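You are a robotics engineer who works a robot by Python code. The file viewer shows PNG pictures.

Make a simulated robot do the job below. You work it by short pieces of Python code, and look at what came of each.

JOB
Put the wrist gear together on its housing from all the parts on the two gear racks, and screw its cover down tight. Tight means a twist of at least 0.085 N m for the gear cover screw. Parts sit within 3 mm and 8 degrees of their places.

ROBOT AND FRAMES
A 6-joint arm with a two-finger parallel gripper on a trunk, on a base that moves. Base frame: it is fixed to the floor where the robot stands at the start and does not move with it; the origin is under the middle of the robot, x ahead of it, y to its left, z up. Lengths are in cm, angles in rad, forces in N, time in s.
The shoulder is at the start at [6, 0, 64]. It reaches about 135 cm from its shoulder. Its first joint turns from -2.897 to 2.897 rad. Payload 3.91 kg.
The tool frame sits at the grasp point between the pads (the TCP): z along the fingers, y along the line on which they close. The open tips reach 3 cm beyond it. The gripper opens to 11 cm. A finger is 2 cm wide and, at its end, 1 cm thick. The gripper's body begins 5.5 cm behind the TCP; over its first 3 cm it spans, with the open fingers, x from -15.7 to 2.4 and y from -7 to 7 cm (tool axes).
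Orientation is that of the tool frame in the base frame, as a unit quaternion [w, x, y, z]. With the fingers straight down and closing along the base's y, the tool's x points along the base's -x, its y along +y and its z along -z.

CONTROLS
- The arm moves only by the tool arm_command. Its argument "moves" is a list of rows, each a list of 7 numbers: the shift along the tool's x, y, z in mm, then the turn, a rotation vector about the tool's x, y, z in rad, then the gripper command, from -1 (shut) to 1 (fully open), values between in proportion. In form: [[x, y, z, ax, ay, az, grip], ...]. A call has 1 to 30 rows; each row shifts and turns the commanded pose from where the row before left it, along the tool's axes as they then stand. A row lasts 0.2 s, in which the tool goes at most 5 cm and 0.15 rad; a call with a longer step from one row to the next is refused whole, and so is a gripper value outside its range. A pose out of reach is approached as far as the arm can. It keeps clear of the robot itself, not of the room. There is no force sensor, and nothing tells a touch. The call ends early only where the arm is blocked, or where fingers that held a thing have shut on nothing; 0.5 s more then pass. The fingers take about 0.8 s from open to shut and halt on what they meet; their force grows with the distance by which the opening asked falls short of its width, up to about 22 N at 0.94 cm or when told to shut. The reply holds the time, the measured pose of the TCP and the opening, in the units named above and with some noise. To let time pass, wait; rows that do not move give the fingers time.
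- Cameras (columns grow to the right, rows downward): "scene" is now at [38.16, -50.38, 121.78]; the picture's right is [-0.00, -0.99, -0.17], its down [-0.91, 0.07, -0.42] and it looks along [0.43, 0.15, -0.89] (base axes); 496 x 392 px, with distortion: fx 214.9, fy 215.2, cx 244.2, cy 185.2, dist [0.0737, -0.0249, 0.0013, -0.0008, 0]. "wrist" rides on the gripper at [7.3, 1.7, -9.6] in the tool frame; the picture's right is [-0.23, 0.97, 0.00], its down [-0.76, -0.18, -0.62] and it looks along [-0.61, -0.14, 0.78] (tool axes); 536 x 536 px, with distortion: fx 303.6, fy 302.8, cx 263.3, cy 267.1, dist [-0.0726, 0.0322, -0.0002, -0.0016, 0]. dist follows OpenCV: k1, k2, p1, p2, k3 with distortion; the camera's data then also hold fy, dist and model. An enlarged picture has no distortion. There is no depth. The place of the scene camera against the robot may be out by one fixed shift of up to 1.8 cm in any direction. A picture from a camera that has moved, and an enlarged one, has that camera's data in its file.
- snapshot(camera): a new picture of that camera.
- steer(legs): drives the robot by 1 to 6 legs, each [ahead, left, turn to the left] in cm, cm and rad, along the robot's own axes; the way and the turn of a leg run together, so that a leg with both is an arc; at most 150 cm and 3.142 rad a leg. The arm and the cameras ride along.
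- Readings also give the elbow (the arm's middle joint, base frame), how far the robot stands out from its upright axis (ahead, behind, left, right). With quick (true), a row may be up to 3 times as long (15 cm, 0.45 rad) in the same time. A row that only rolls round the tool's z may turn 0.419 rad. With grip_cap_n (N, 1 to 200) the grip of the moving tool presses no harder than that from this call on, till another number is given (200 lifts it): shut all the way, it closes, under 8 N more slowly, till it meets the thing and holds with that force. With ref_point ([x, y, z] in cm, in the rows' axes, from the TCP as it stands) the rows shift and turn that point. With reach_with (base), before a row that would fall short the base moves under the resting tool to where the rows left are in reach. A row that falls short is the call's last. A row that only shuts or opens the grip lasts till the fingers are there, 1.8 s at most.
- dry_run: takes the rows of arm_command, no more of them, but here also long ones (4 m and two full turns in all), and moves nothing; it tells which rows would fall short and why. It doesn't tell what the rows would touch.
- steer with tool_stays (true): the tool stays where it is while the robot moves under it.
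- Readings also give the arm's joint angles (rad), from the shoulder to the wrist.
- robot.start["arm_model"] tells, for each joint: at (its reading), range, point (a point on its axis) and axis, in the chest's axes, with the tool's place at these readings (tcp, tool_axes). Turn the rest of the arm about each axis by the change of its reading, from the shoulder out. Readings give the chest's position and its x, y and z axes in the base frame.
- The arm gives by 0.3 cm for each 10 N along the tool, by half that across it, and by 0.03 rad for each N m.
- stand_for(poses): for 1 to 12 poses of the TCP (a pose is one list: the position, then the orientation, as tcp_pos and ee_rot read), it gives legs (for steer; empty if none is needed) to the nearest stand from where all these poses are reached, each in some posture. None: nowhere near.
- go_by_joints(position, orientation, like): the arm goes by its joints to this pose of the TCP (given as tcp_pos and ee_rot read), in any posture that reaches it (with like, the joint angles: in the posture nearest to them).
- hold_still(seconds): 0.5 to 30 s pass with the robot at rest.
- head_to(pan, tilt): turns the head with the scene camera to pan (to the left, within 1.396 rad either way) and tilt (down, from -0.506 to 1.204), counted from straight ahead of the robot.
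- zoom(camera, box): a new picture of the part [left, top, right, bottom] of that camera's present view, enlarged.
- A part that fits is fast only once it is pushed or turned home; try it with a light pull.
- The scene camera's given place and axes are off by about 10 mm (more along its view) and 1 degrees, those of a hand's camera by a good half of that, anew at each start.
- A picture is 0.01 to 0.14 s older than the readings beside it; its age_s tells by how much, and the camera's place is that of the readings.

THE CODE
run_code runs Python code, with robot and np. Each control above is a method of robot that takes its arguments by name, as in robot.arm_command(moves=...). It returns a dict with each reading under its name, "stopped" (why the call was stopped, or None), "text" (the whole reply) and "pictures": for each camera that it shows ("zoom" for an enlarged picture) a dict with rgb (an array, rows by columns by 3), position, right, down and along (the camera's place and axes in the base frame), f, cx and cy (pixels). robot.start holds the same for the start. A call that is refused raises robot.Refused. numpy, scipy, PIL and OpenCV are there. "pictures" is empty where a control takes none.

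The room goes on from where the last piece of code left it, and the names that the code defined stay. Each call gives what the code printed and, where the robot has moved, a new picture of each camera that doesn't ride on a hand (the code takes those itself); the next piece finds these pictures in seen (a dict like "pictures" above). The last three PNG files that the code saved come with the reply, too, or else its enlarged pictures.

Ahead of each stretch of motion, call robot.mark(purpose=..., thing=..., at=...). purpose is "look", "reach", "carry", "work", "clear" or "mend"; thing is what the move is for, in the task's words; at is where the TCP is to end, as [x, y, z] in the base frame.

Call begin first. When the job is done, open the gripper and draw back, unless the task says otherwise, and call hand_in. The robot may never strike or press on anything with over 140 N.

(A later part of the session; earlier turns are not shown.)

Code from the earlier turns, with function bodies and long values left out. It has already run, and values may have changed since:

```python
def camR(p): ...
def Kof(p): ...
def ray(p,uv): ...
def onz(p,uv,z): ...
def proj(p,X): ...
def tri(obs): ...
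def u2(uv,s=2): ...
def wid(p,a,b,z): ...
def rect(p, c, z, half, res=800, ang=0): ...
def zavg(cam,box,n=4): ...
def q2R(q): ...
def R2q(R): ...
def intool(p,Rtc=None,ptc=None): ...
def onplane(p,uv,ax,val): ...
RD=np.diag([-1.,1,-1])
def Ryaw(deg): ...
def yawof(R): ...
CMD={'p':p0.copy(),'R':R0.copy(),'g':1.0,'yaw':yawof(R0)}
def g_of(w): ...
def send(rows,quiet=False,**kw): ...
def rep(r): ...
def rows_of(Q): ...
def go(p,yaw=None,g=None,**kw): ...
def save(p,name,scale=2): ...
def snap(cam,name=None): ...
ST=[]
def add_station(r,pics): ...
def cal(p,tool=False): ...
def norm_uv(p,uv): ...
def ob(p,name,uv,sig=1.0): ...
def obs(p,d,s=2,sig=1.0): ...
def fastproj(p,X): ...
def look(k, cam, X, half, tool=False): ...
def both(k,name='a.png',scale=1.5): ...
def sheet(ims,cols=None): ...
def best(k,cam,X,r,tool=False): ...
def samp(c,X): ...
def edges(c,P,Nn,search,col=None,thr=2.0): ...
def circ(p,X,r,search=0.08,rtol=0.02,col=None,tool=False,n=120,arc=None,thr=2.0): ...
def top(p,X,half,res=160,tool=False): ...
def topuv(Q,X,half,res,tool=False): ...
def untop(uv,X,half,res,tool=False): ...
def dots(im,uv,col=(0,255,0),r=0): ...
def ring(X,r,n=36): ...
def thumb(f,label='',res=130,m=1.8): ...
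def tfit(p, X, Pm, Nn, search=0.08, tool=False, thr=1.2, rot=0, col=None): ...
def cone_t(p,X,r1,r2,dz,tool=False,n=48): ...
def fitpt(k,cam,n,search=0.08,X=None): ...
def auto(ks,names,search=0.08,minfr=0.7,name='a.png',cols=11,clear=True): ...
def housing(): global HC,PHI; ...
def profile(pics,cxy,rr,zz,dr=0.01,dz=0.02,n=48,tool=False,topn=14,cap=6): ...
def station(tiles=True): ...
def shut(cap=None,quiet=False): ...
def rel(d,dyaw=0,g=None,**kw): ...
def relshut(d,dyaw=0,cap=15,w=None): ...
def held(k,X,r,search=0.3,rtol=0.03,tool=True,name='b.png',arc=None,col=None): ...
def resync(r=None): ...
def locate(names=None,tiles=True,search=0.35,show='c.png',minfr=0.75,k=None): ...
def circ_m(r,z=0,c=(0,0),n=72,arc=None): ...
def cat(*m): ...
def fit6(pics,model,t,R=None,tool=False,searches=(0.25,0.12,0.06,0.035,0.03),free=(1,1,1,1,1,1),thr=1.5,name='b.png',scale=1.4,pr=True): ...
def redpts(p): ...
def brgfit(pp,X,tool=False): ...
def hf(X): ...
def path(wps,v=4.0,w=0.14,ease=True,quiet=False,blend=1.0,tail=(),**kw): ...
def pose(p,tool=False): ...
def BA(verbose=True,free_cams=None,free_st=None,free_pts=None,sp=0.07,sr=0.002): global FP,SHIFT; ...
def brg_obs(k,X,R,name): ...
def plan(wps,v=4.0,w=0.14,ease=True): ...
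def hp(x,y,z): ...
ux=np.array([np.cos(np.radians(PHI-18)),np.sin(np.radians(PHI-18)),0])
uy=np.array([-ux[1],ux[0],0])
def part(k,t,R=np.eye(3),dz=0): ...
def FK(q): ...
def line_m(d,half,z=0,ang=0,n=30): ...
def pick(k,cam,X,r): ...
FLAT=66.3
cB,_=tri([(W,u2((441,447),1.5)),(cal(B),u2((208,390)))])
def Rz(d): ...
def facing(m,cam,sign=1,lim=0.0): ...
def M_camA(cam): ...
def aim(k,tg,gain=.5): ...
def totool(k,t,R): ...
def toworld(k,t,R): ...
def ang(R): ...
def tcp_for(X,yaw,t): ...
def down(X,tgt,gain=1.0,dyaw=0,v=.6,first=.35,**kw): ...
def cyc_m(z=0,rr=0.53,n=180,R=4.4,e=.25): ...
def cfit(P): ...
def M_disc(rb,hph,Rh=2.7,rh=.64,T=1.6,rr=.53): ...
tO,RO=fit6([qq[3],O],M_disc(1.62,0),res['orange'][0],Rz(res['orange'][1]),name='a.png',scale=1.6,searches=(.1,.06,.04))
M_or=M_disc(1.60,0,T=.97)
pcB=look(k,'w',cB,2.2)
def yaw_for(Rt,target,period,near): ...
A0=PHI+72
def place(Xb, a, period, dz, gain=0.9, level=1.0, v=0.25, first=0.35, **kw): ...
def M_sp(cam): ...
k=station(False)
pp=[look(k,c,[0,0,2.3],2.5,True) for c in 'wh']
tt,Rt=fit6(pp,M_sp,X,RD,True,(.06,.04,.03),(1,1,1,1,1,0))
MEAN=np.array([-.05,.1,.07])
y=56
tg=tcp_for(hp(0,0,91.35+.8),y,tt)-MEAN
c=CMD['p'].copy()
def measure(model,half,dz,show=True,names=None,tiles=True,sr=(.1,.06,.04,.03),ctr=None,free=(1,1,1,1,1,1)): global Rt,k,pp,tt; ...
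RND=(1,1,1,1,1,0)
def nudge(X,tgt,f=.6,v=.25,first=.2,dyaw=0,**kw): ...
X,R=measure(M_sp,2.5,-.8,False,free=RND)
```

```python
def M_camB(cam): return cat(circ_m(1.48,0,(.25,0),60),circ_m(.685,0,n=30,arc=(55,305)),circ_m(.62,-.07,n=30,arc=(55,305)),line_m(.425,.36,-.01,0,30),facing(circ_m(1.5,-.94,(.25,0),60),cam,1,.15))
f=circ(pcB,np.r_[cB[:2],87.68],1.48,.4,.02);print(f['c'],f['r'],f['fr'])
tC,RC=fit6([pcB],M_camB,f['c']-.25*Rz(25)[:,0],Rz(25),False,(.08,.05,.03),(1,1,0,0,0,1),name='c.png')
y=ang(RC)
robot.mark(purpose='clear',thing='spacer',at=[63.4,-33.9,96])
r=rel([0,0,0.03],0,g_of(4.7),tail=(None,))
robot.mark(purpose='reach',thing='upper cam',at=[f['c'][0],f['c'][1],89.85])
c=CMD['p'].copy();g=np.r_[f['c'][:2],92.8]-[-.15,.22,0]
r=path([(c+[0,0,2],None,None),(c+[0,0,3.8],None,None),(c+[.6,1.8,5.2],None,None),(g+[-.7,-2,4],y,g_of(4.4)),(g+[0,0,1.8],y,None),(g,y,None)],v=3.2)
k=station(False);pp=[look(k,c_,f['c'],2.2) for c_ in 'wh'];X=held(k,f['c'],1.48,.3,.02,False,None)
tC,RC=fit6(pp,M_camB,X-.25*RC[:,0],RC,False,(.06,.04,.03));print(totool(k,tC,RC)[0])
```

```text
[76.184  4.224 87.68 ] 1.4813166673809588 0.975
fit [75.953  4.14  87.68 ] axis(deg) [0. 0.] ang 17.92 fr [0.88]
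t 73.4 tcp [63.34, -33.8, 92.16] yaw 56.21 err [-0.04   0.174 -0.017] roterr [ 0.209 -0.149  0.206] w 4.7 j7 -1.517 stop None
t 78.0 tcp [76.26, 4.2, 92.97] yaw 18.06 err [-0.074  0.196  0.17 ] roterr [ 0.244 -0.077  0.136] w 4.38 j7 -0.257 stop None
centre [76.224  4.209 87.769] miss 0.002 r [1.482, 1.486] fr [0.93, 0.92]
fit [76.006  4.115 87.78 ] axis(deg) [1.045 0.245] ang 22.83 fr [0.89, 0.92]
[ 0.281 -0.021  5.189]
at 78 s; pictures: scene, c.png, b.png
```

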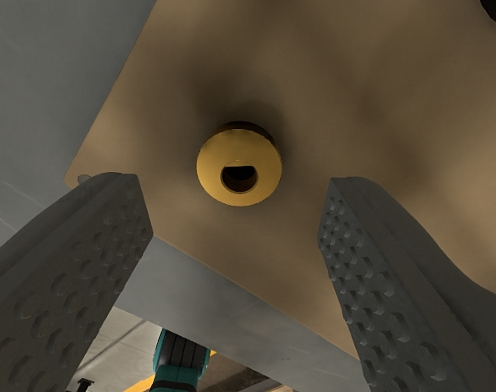

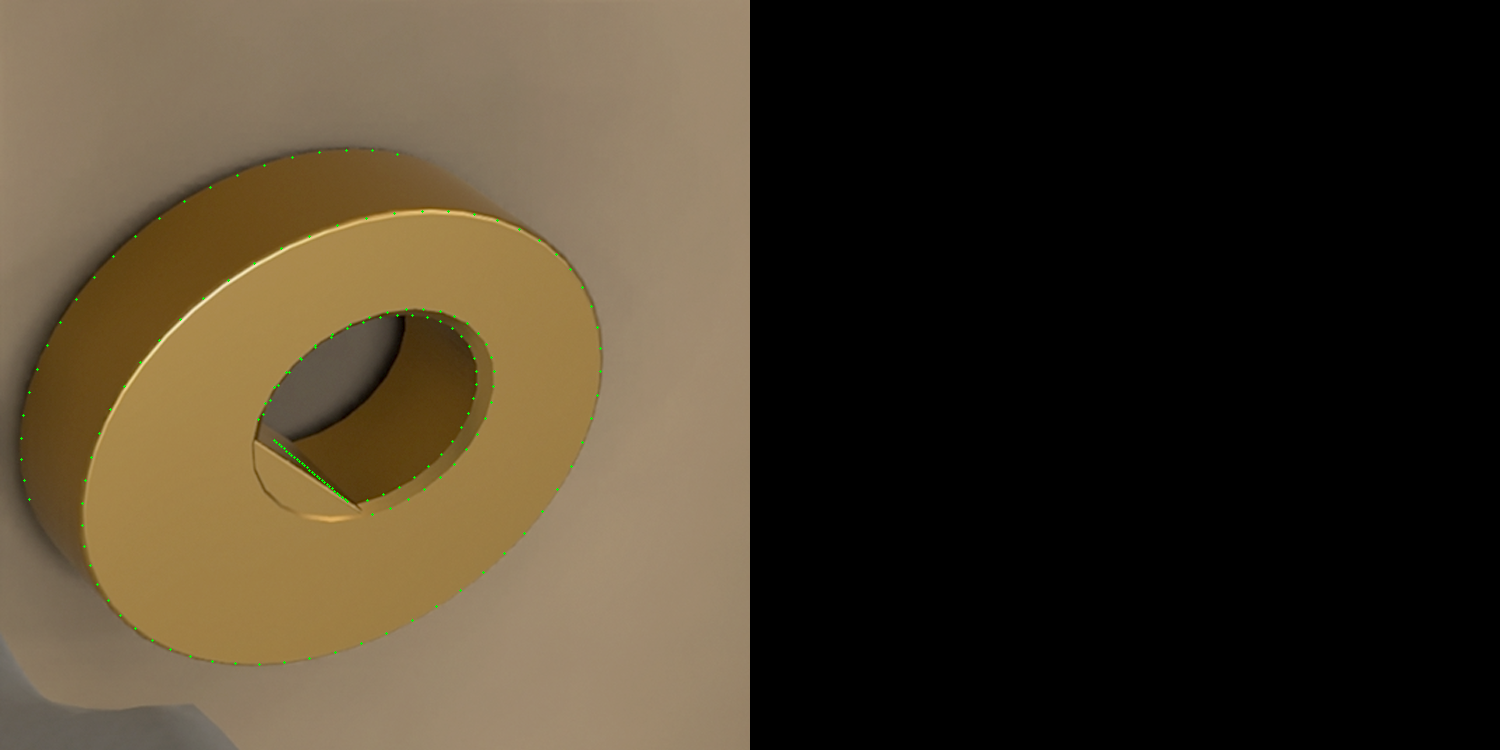

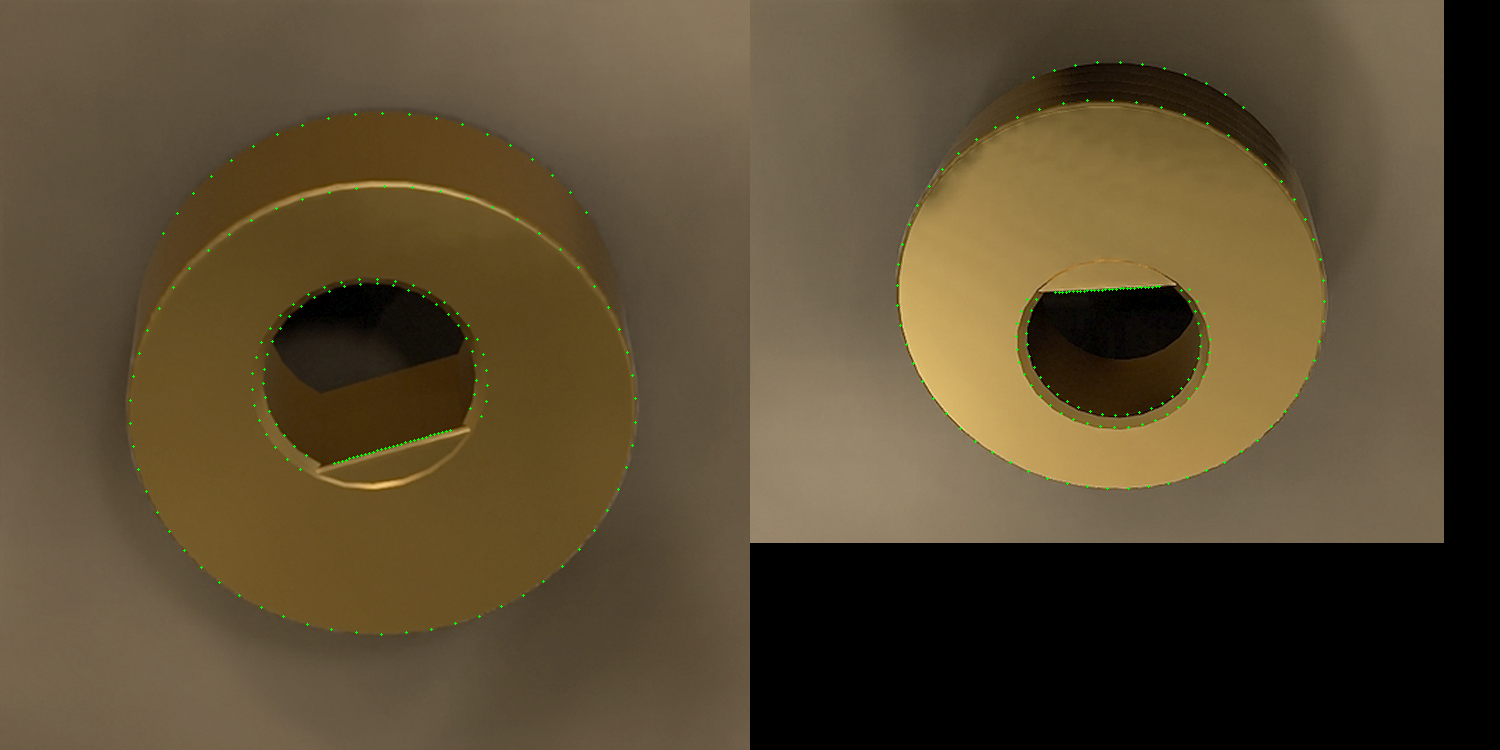

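```python
tg=aim(k,np.r_[X[:2],tC[2]+2.16],.8)
r=path([(tg+[0,0,1.3],22.8,g_of(3.9)),(tg,None,None)],v=1.0,tail=(None,-1))
k=station(False);pp=[look(k,c,[0,0,2.3],2.1,True) for c in 'wh']
X=held(k,[0,0,2.15],1.48,.3,.02,True,None)
def M_camB(cam): return cat(circ_m(1.48,0,(.25,0),60),circ_m(.685,0,n=30,arc=(55,305)),circ_m(.62,-.07,n=30,arc=(55,305)),line_m(.44,.36,-.01,0,30),facing(circ_m(1.5,-.95,(.25,0),60),cam,1,.15))
tt,Rt=fit6(pp,M_camB,X+[.25,0,0],RD,True,(.06,.04,.03))
```

```text
t 79.9 tcp [76.34, 4.24, 89.9] yaw 22.96 err [0.047 0.208 0.11 ] roterr [-0.045  0.225  0.157] w 2.89 j7 -0.339 stop None
centre [ 0.069 -0.001  2.151] miss 0.003 r [1.481, 1.471] fr [0.78, 0.88]
fit [0.304 0.002 2.149] axis(deg) [-0.964 -0.102] ang -179.50 fr [0.88, 0.92]
at 80 s; pictures: scene, b.png
```

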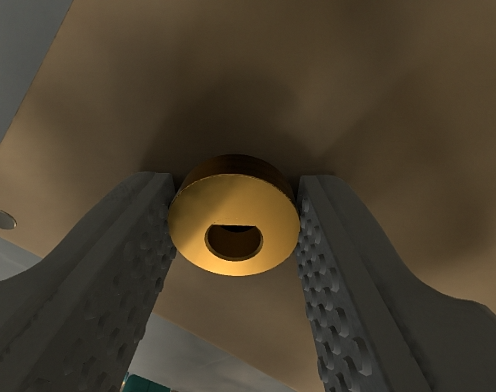

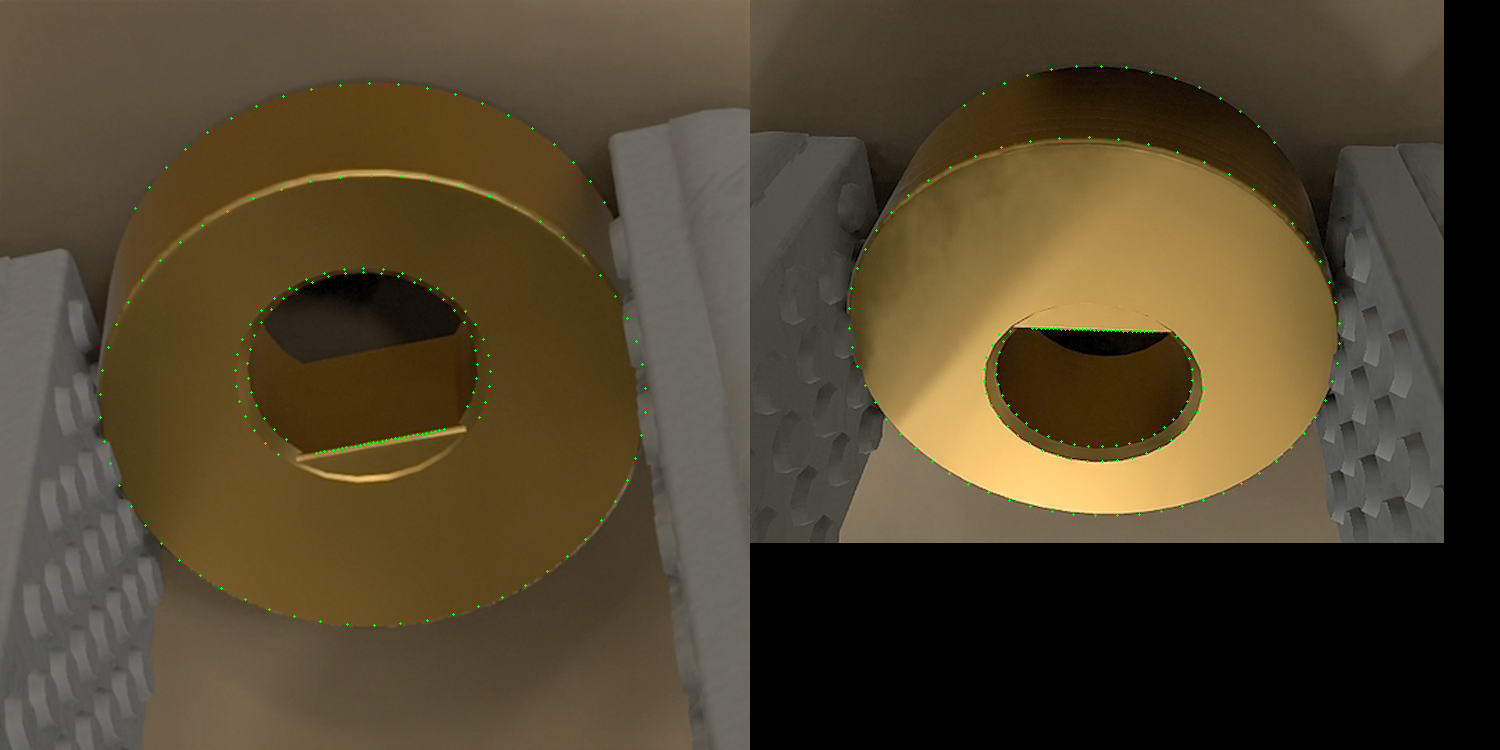

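```python
MEAN=np.array([.04,.12,.04])
y=FLAT+.4;tg=tcp_for(hp(0,0.05,91.95+.97),y,tt)-MEAN
robot.mark(purpose='carry',thing='upper cam',at=(tg-[0,0,2.0]).tolist())
c=CMD['p'].copy()
r=path([(c+[0,0,2.5],None,None),(c+[-.8,-2.2,6],None,None),(np.r_[tg[:2]+[.7,2.1],96.7],y,None),(np.r_[tg[:2],96.2],y,None),(tg,y,None)],v=2.8)
UP=(1,1,1,0,0,1);Rt=RD@Rz(-.5)
X,R=measure(M_camB,2.1,-.97,False,free=UP,sr=(.05,.03,.03))
```

```text
t 84.6 tcp [63.39, -33.78, 94.93] yaw 66.43 err [-0.007  0.036 -0.099] roterr [ 0.063 -0.096 -0.273] w 2.89 j7 -1.695 stop None
st 36 [ 0.017  0.013 -0.011] [-0.023 -0.004  0.091] vs cmd [ 0.01   0.049 -0.109] n 17 rms 0.61
pose [ 63.407 -33.767  94.919] yaw 66.52 tilt [0.1  0.04]
fit [ 0.303 -0.     2.154] axis(deg) [-0. -0.] ang -179.49 fr [0.84, 0.92]
PART bottom [ 0.006 -0.022 91.795] tilt [-0.075 -0.077] ang 66.01
at 85 s; pictures: scene, b.png
```

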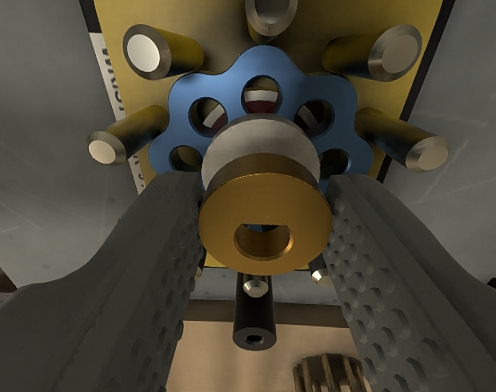

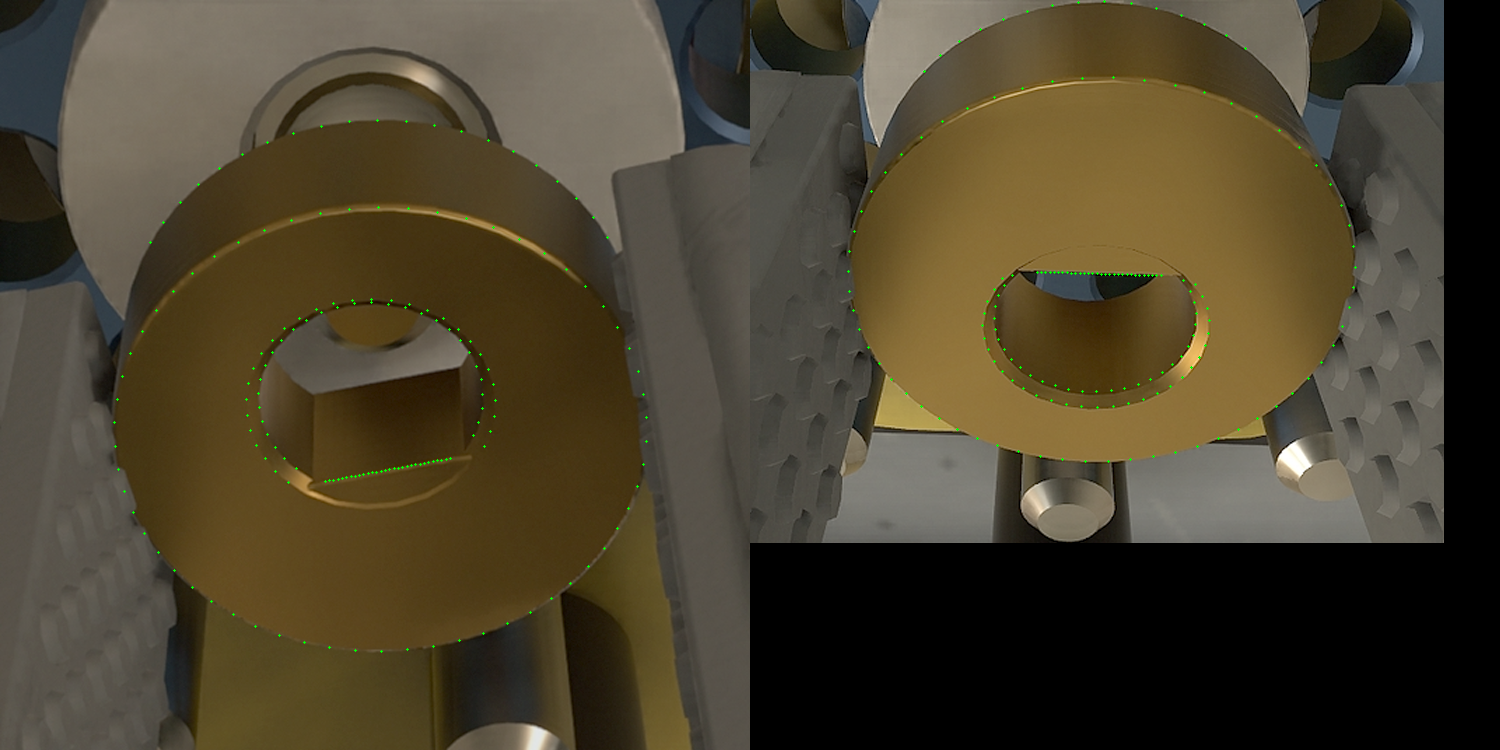

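```python
r=nudge(X,hp(0,0.02,91.0),.8,v=.25)
X,R=measure(M_camB,2.1,-.97,False,free=UP,sr=(.05,.03,.03))
```

```text
t 86.0 tcp [63.45, -33.64, 94.26] yaw 66.43 err [0.044 0.143 0.027] roterr [ 0.063 -0.096 -0.273] w 2.89 j7 -1.693 stop None
st 37 [-0.016  0.012  0.081] [-0.04  -0.051  0.097] vs cmd [0.027 0.155 0.108] n 17 rms 0.40
pose [ 63.434 -33.628  94.341] yaw 66.52 tilt [0.147 0.023]
fit [ 0.304 -0.     2.153] axis(deg) [-0. -0.] ang -179.41 fr [0.81, 0.88]
PART bottom [-0.023  0.114 91.217] tilt [-0.125 -0.081] ang 65.94
at 86 s; pictures: scene, b.png
```

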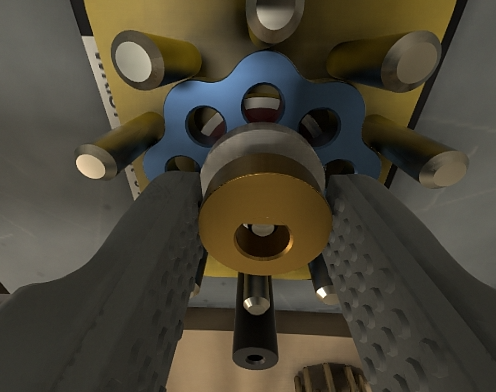

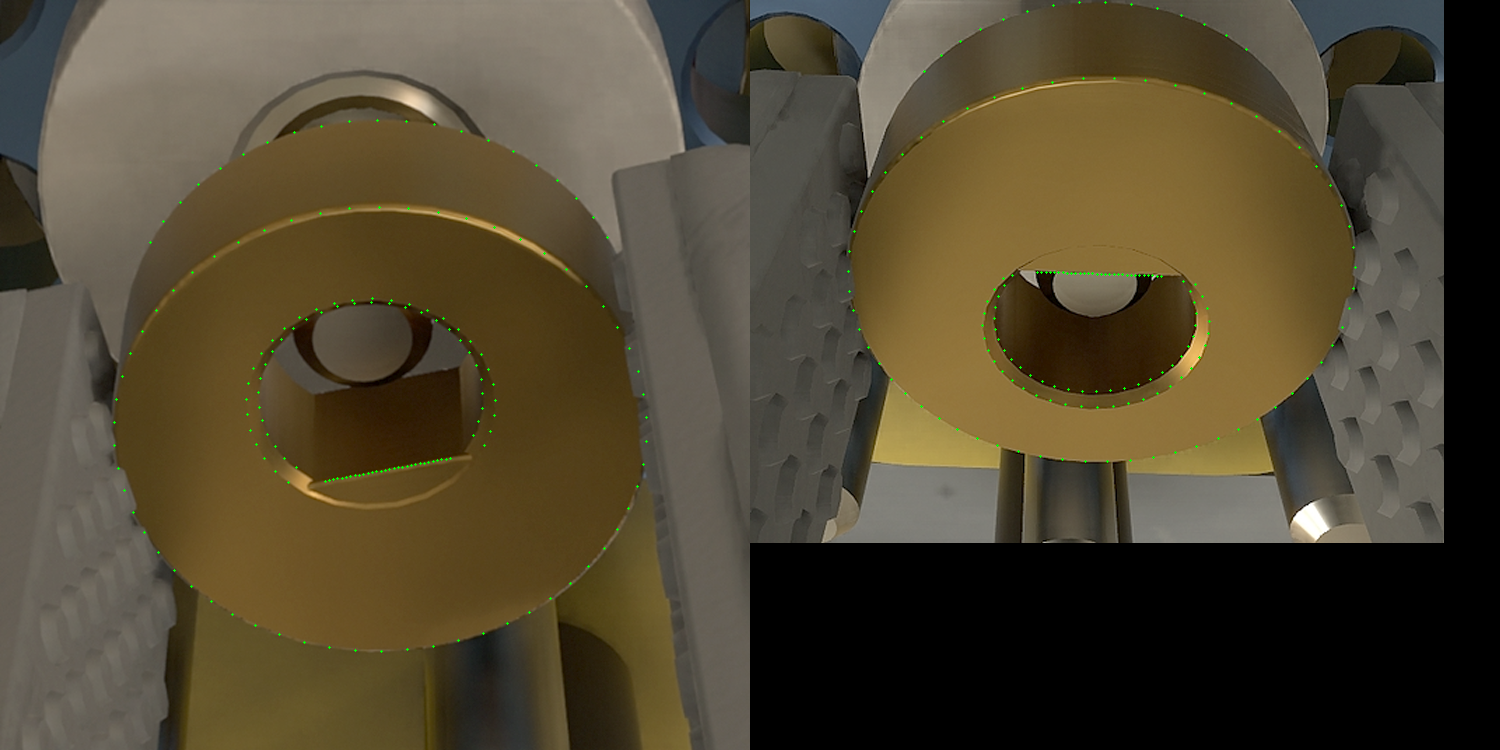

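```python
r=nudge(X,hp(0,-0.015,90.72),1.0,v=.15,first=.15,dyaw=.2)
X,R=measure(M_camB,2.1,-.97,False,free=UP,sr=(.05,.03,.03))
```

```text
t 87.3 tcp [63.28, -33.81, 93.98] yaw 67.00 err [-0.095  0.101  0.244] roterr [ 0.126 -0.191  0.099] w 2.89 j7 -1.705 stop None
st 38 [ 0.075  0.05  -0.031] [-0.031  0.081  0.036] vs cmd [-0.02   0.15   0.213] n 18 rms 0.46
pose [ 63.355 -33.76   93.949] yaw 67.04 tilt [0.11  0.095]
fit [0.307 0.001 2.152] axis(deg) [-0. -0.] ang -179.40 fr [0.8, 0.87]
PART bottom [-0.043 -0.039 90.827] tilt [-0.063 -0.132] ang 66.43
at 87 s; pictures: scene, b.png
```

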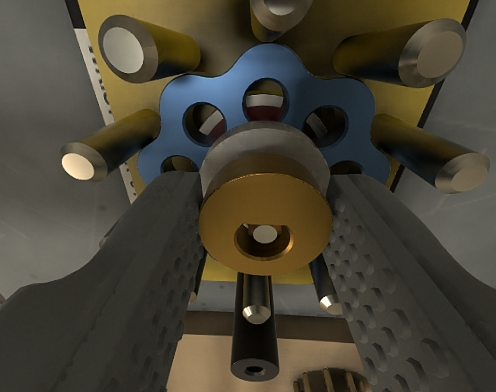

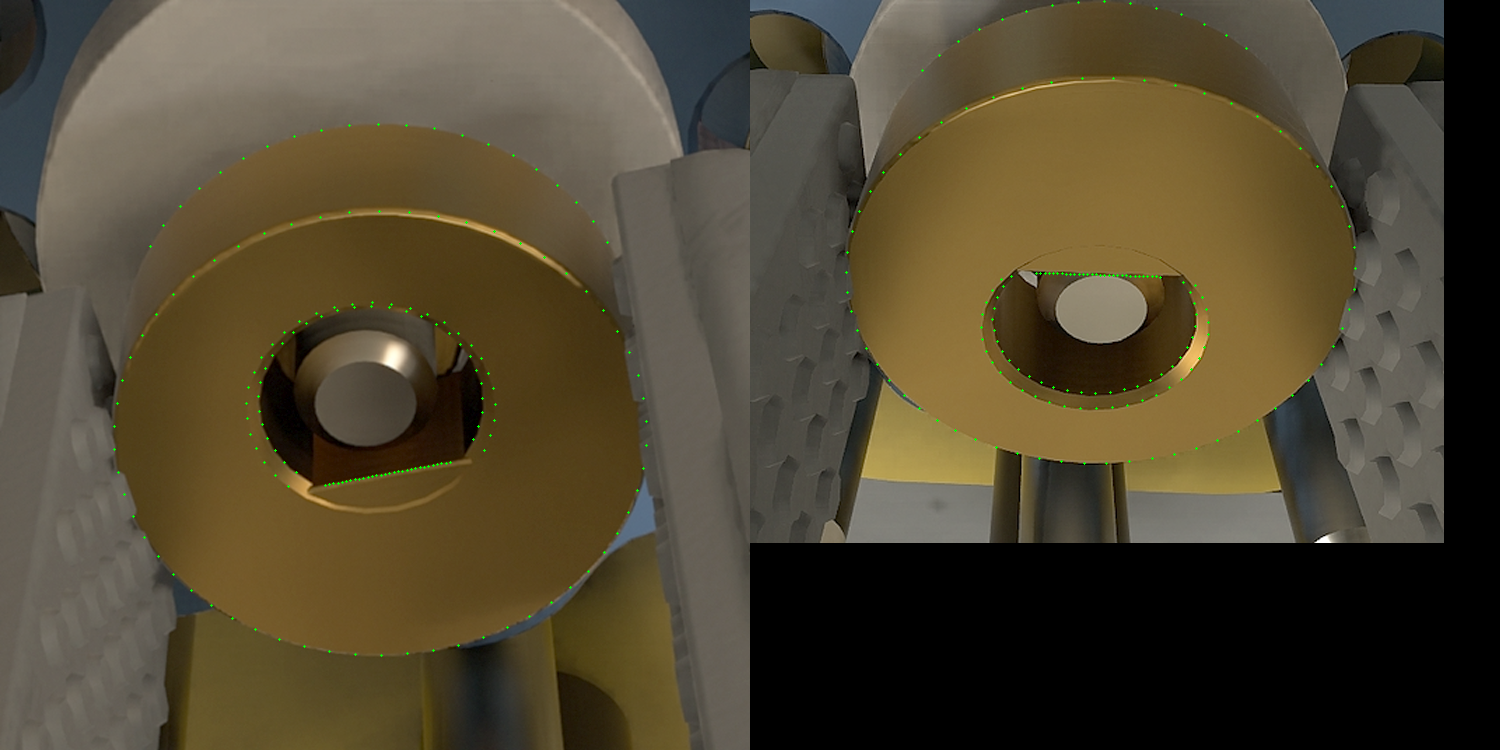

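```python
robot.mark(purpose='work',thing='upper cam',at=[63.4,-33.75,93.05])
r=nudge(X,hp(0,0,89.97),.8,v=.25,first=.15)
X,R=measure(M_camB,2.1,-.97,False,free=UP,sr=(.05,.03,.03))
```

```text
t 88.7 tcp [63.35, -33.76, 93.17] yaw 67.00 err [-0.069  0.137  0.291] roterr [ 0.126 -0.191  0.099] w 2.89 j7 -1.705 stop None
st 39 [ 0.031 -0.    -0.071] [0.067 0.074 0.019] vs cmd [-0.038  0.136  0.219] n 15 rms 0.38
pose [ 63.381 -33.76   93.099] yaw 67.02 tilt [0.117 0.194]
fit [0.306 0.004 2.151] axis(deg) [-0. -0.] ang -178.20 fr [0.71, 0.79]
PART bottom [-0.025 -0.022 89.976] tilt [-0.029 -0.224] ang 65.22
at 89 s; pictures: scene, b.png
```

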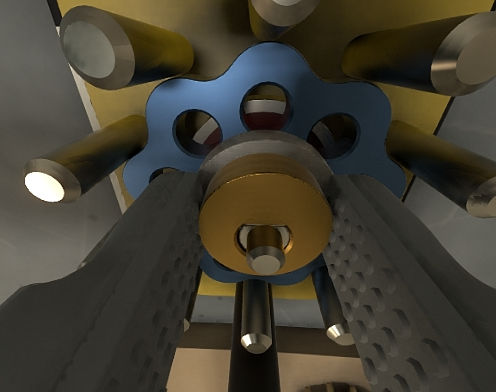

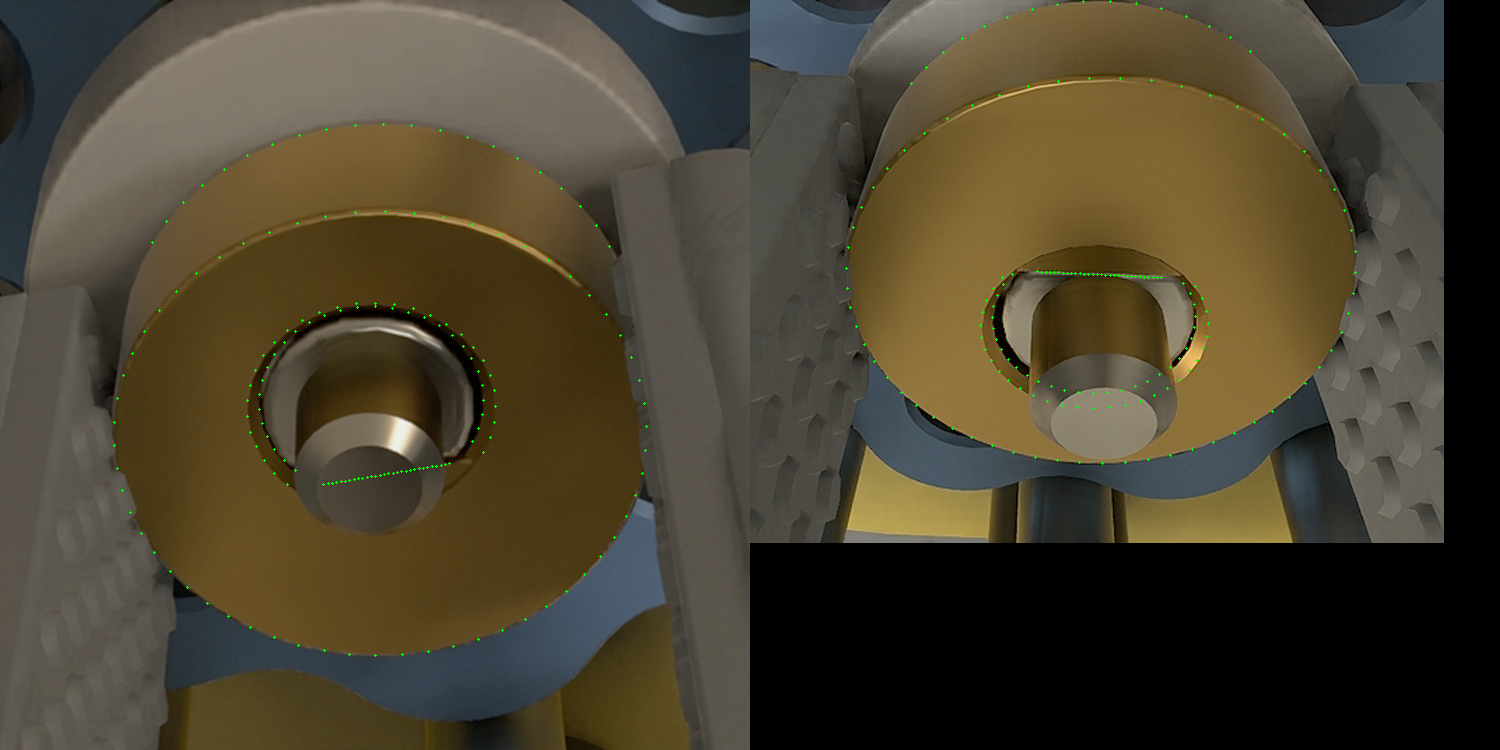

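```python
robot.mark(purpose='clear',thing='upper cam',at=[63.4,-33.8,96])
r=rel([0,0,0.05],0,g_of(3.8),tail=(None,))
robot.mark(purpose='reach',thing='orange disc',at=[69.25,-12.6,91.0])
c=CMD['p'].copy();g=np.r_[tO[:2],93.4]+Ryaw(62.2)@[0,-.1,0]-[-.05,.15,0]
r=path([(c+[0,0,1.5],None,None),(c+[0,0,3],None,None),(c+[.5,1.8,4.2],None,g_of(4.5)),(g+[-.5,-1.8,3.4],62.2,g_of(9.5)),(g+[0,0,1.6],62.2,None),(g,62.2,None)],v=3.0)
k=station(False)
pp=[look(k,c_,tO,4.6) for c_ in 'wh'];tO,RO=fit6(pp,M_or,tO,RO);print(totool(k,tO,RO)[0])
```

```text
t 89.5 tcp [63.38, -33.91, 93.05] yaw 67.00 err [-0.039 -0.013  0.121] roterr [0.254 0.031 0.099] w 3.79 j7 -1.707 stop None
t 92.4 tcp [69.19, -12.65, 93.77] yaw 62.10 err [-0.098  0.105  0.37 ] roterr [ 0.157 -0.039 -0.096] w 9.47 j7 -1.283 stop None
fit [ 69.14  -12.598  88.765] axis(deg) [0.183 0.065] ang -7.79 fr [0.73, 0.79]
[-0.009  0.065  5.005]
at 92 s; pictures: scene, b.png
```

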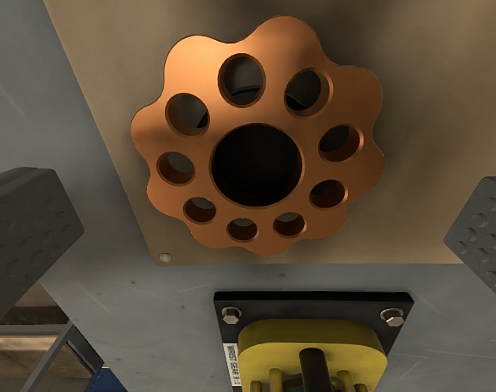

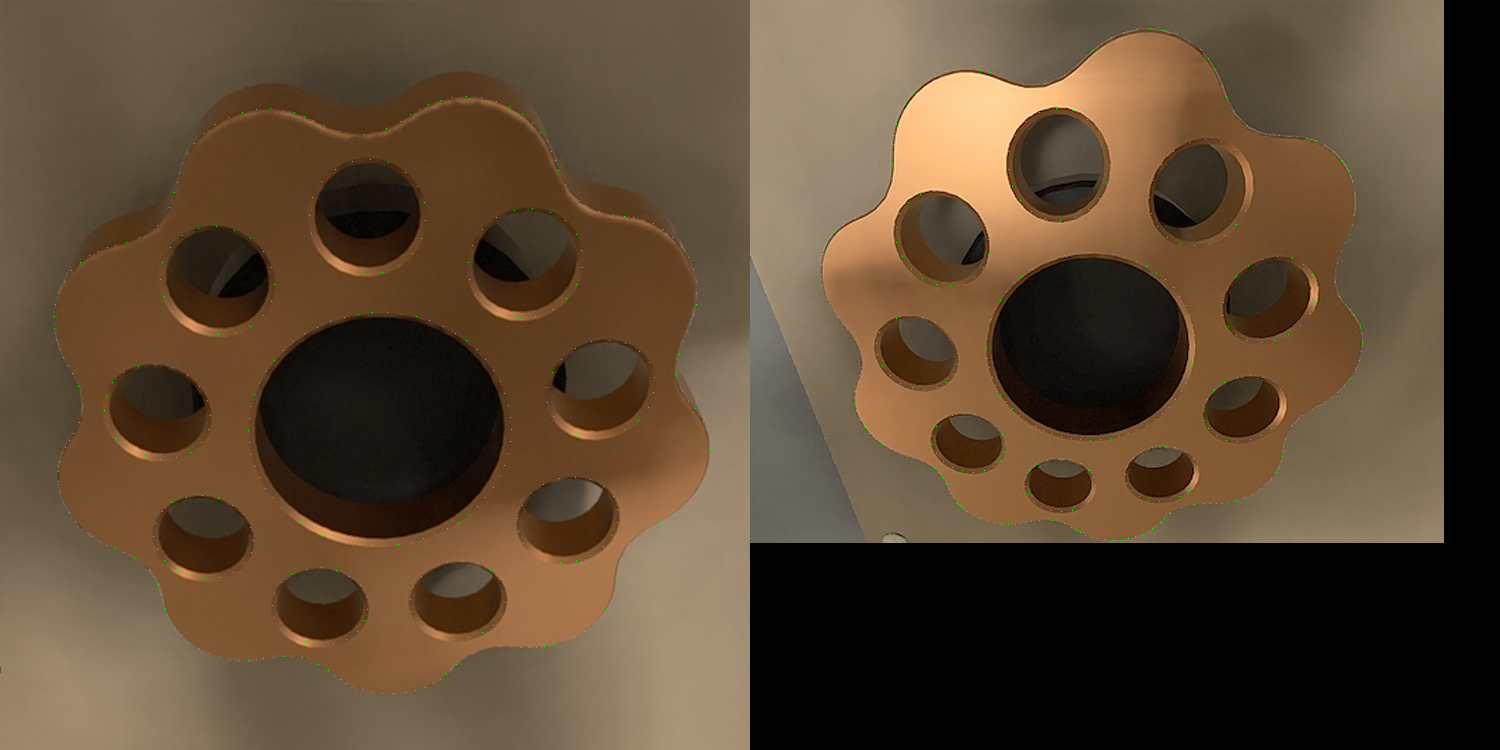

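```python
MEAN=np.array([-.05,.12,.2])
tg=aim(k,tO+Ryaw(62.2)@[0,-.1,-2.24],.7)
r=path([(tg+[0,0,1.3],62.25,g_of(8.8)),(tg,None,None)],v=1.0)
k=station(False);pp=[look(k,c_,[0,0,2.3],4.6,True) for c_ in 'wh'];tt,Rt=totool(k,tO,RO);tt,Rt=fit6(pp,M_or,tt,Rt,True,name=None)
if abs(tt[0])<.15 and abs(tt[1]-.1)<.2 and 2.12<tt[2]<2.31:
    r=shut()
    k=station(False);pp=[look(k,c_,[0,0,2.3],4.6,True) for c_ in 'wh'];tt,Rt=fit6(pp,M_or,[tt[0],.1,tt[2]],Rt,True)
```

```text
t 93.8 tcp [69.44, -12.79, 90.85] yaw 62.10 err [ 0.127 -0.036  0.164] roterr [ 0.255  0.02  -0.146] w 8.82 j7 -1.285 stop None
fit [0.015 0.36  2.074] axis(deg) [-0.355  0.018] ang -110.10 fr [0.68, 0.65]
at 94 s; pictures: scene, 1019_zoom.png, 1020_zoom.png
```

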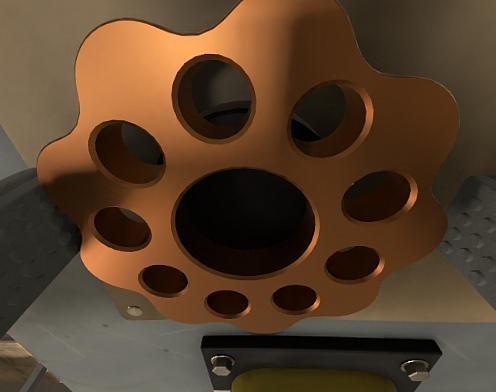

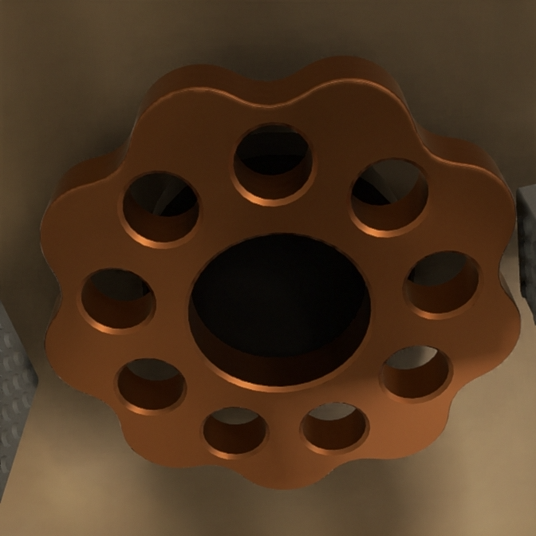

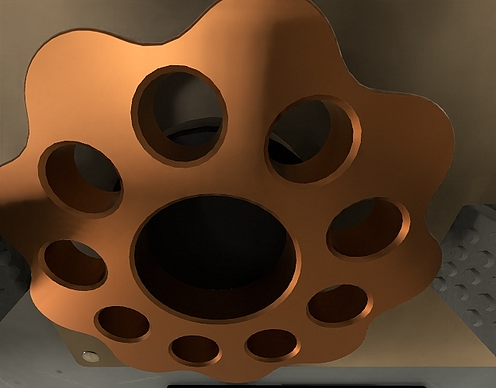

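```python
r=rel(ST[k]['R']@[0,.22,-.22],0,g_of(8.45),tail=(None,-1))
k=station(False);pp=[look(k,c_,[0,0,2.3],4.6,True) for c_ in 'wh'];tt,Rt=fit6(pp,M_or,[tt[0],.1,2.2],Rt,True)
```

```text
t 95.1 tcp [69.12, -12.6, 91.16] yaw 62.10 err [0.002 0.052 0.253] roterr [ 0.353  0.08  -0.146] w 7.94 j7 -1.283 stop None
fit [0.018 0.09  2.391] axis(deg) [-0.731  0.226] ang -109.95 fr [0.7, 0.7]
at 95 s; pictures: scene, b.png
```

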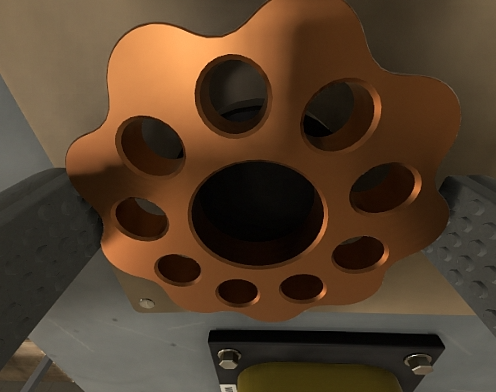

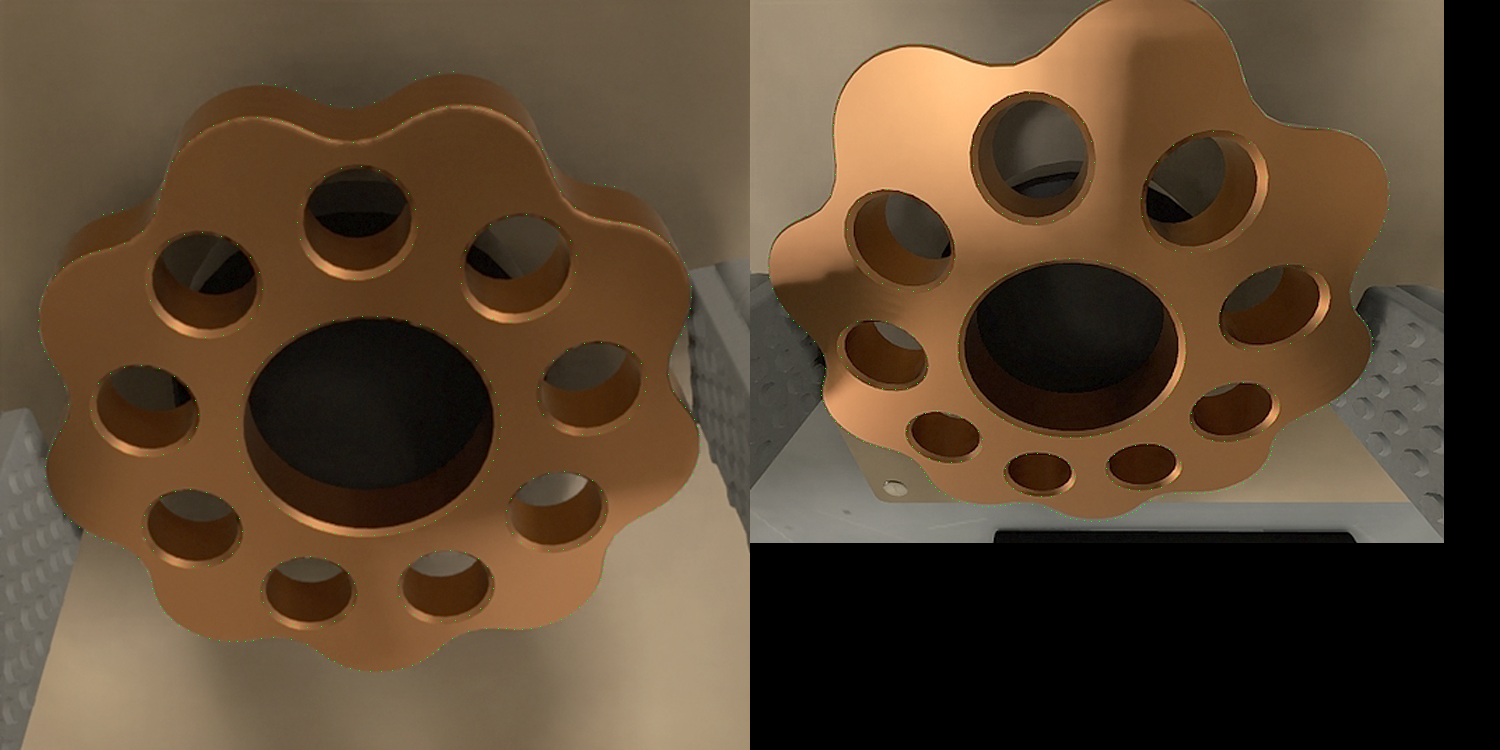

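```python
robot.mark(purpose='carry',thing='orange disc',at=[63.45,-33.85,94.2])
r=rel([0,0,1.2],v=.6)
k=station(False);pp=[look(k,c_,[0,0,2.3],4.6,True) for c_ in 'wh'];tt,Rt=fit6(pp,M_or,tt,Rt,True)
```

```text
t 96.3 tcp [69.22, -12.52, 92.26] yaw 62.10 err [0.102 0.132 0.153] roterr [ 0.353  0.08  -0.146] w 7.94 j7 -1.285 stop None
fit [0.02  0.088 2.407] axis(deg) [-0.388  0.11 ] ang -109.97 fr [0.66, 0.72]
at 96 s; pictures: scene, b.png
```

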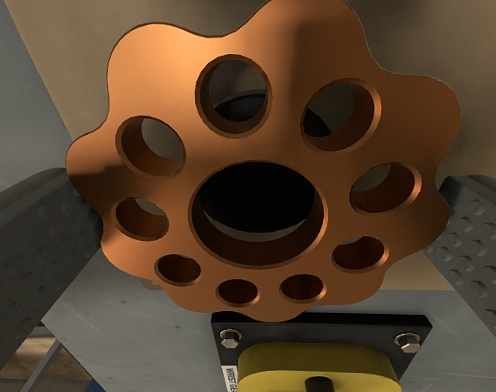

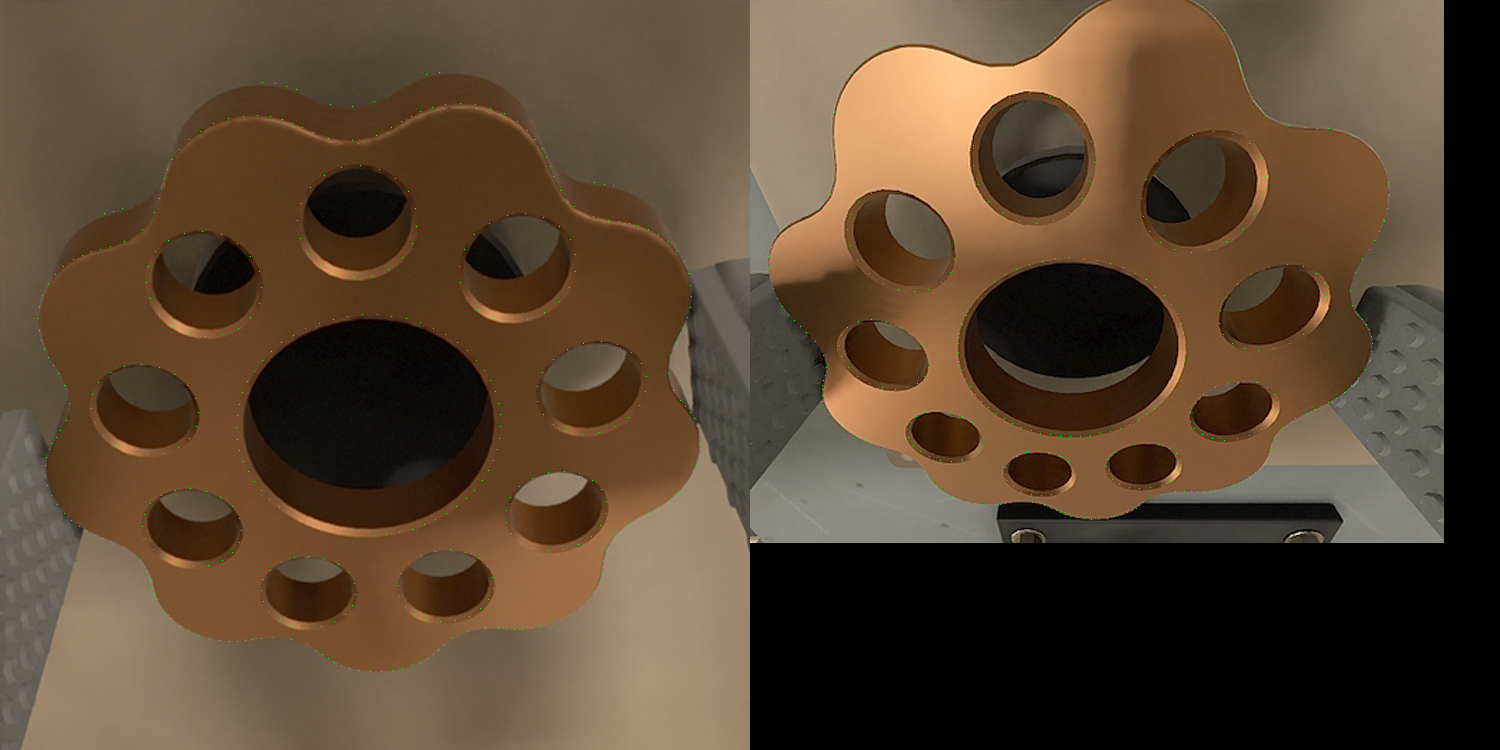

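```python
MEAN=np.array([0,.1,.13])
y=yaw_for(Rt,A0,40,60);print(y)
tg=tcp_for(hp(-.01,.25,91.55+.97),y,tt)-MEAN
c=CMD['p'].copy()
r=path([(c+[0,0,1.5],None,None),(c+[-.5,-1.8,3.9],None,None),(np.r_[tg[:2]+[.5,1.8],96.3],y,None),(np.r_[tg[:2],95.9],y,None),(tg,y,None)],v=1.8)
X,R=measure(M_or,4.7,-.97)
```

```text
56.24306599974264
t 100.1 tcp [63.33, -33.78, 95.05] yaw 56.46 err [-0.141  0.14   0.253] roterr [-0.047 -0.155  0.219] w 7.94 j7 -1.52 stop None
st 44 [-0.018 -0.027 -0.08 ] [ 0.037 -0.002 -0.067] vs cmd [-0.159  0.113  0.173] n 10 rms 0.46
pose [ 63.312 -33.807  94.97 ] yaw 56.39 tilt [ 0.158 -0.01 ]
fit [0.016 0.086 2.404] axis(deg) [-0.397  0.077] ang -109.97 fr [0.66, 0.7]
PART bottom [-0.15   0.198 91.595] tilt [-0.157  0.35 ] ang -13.63
at 100 s; pictures: scene, a.png, b.png
```

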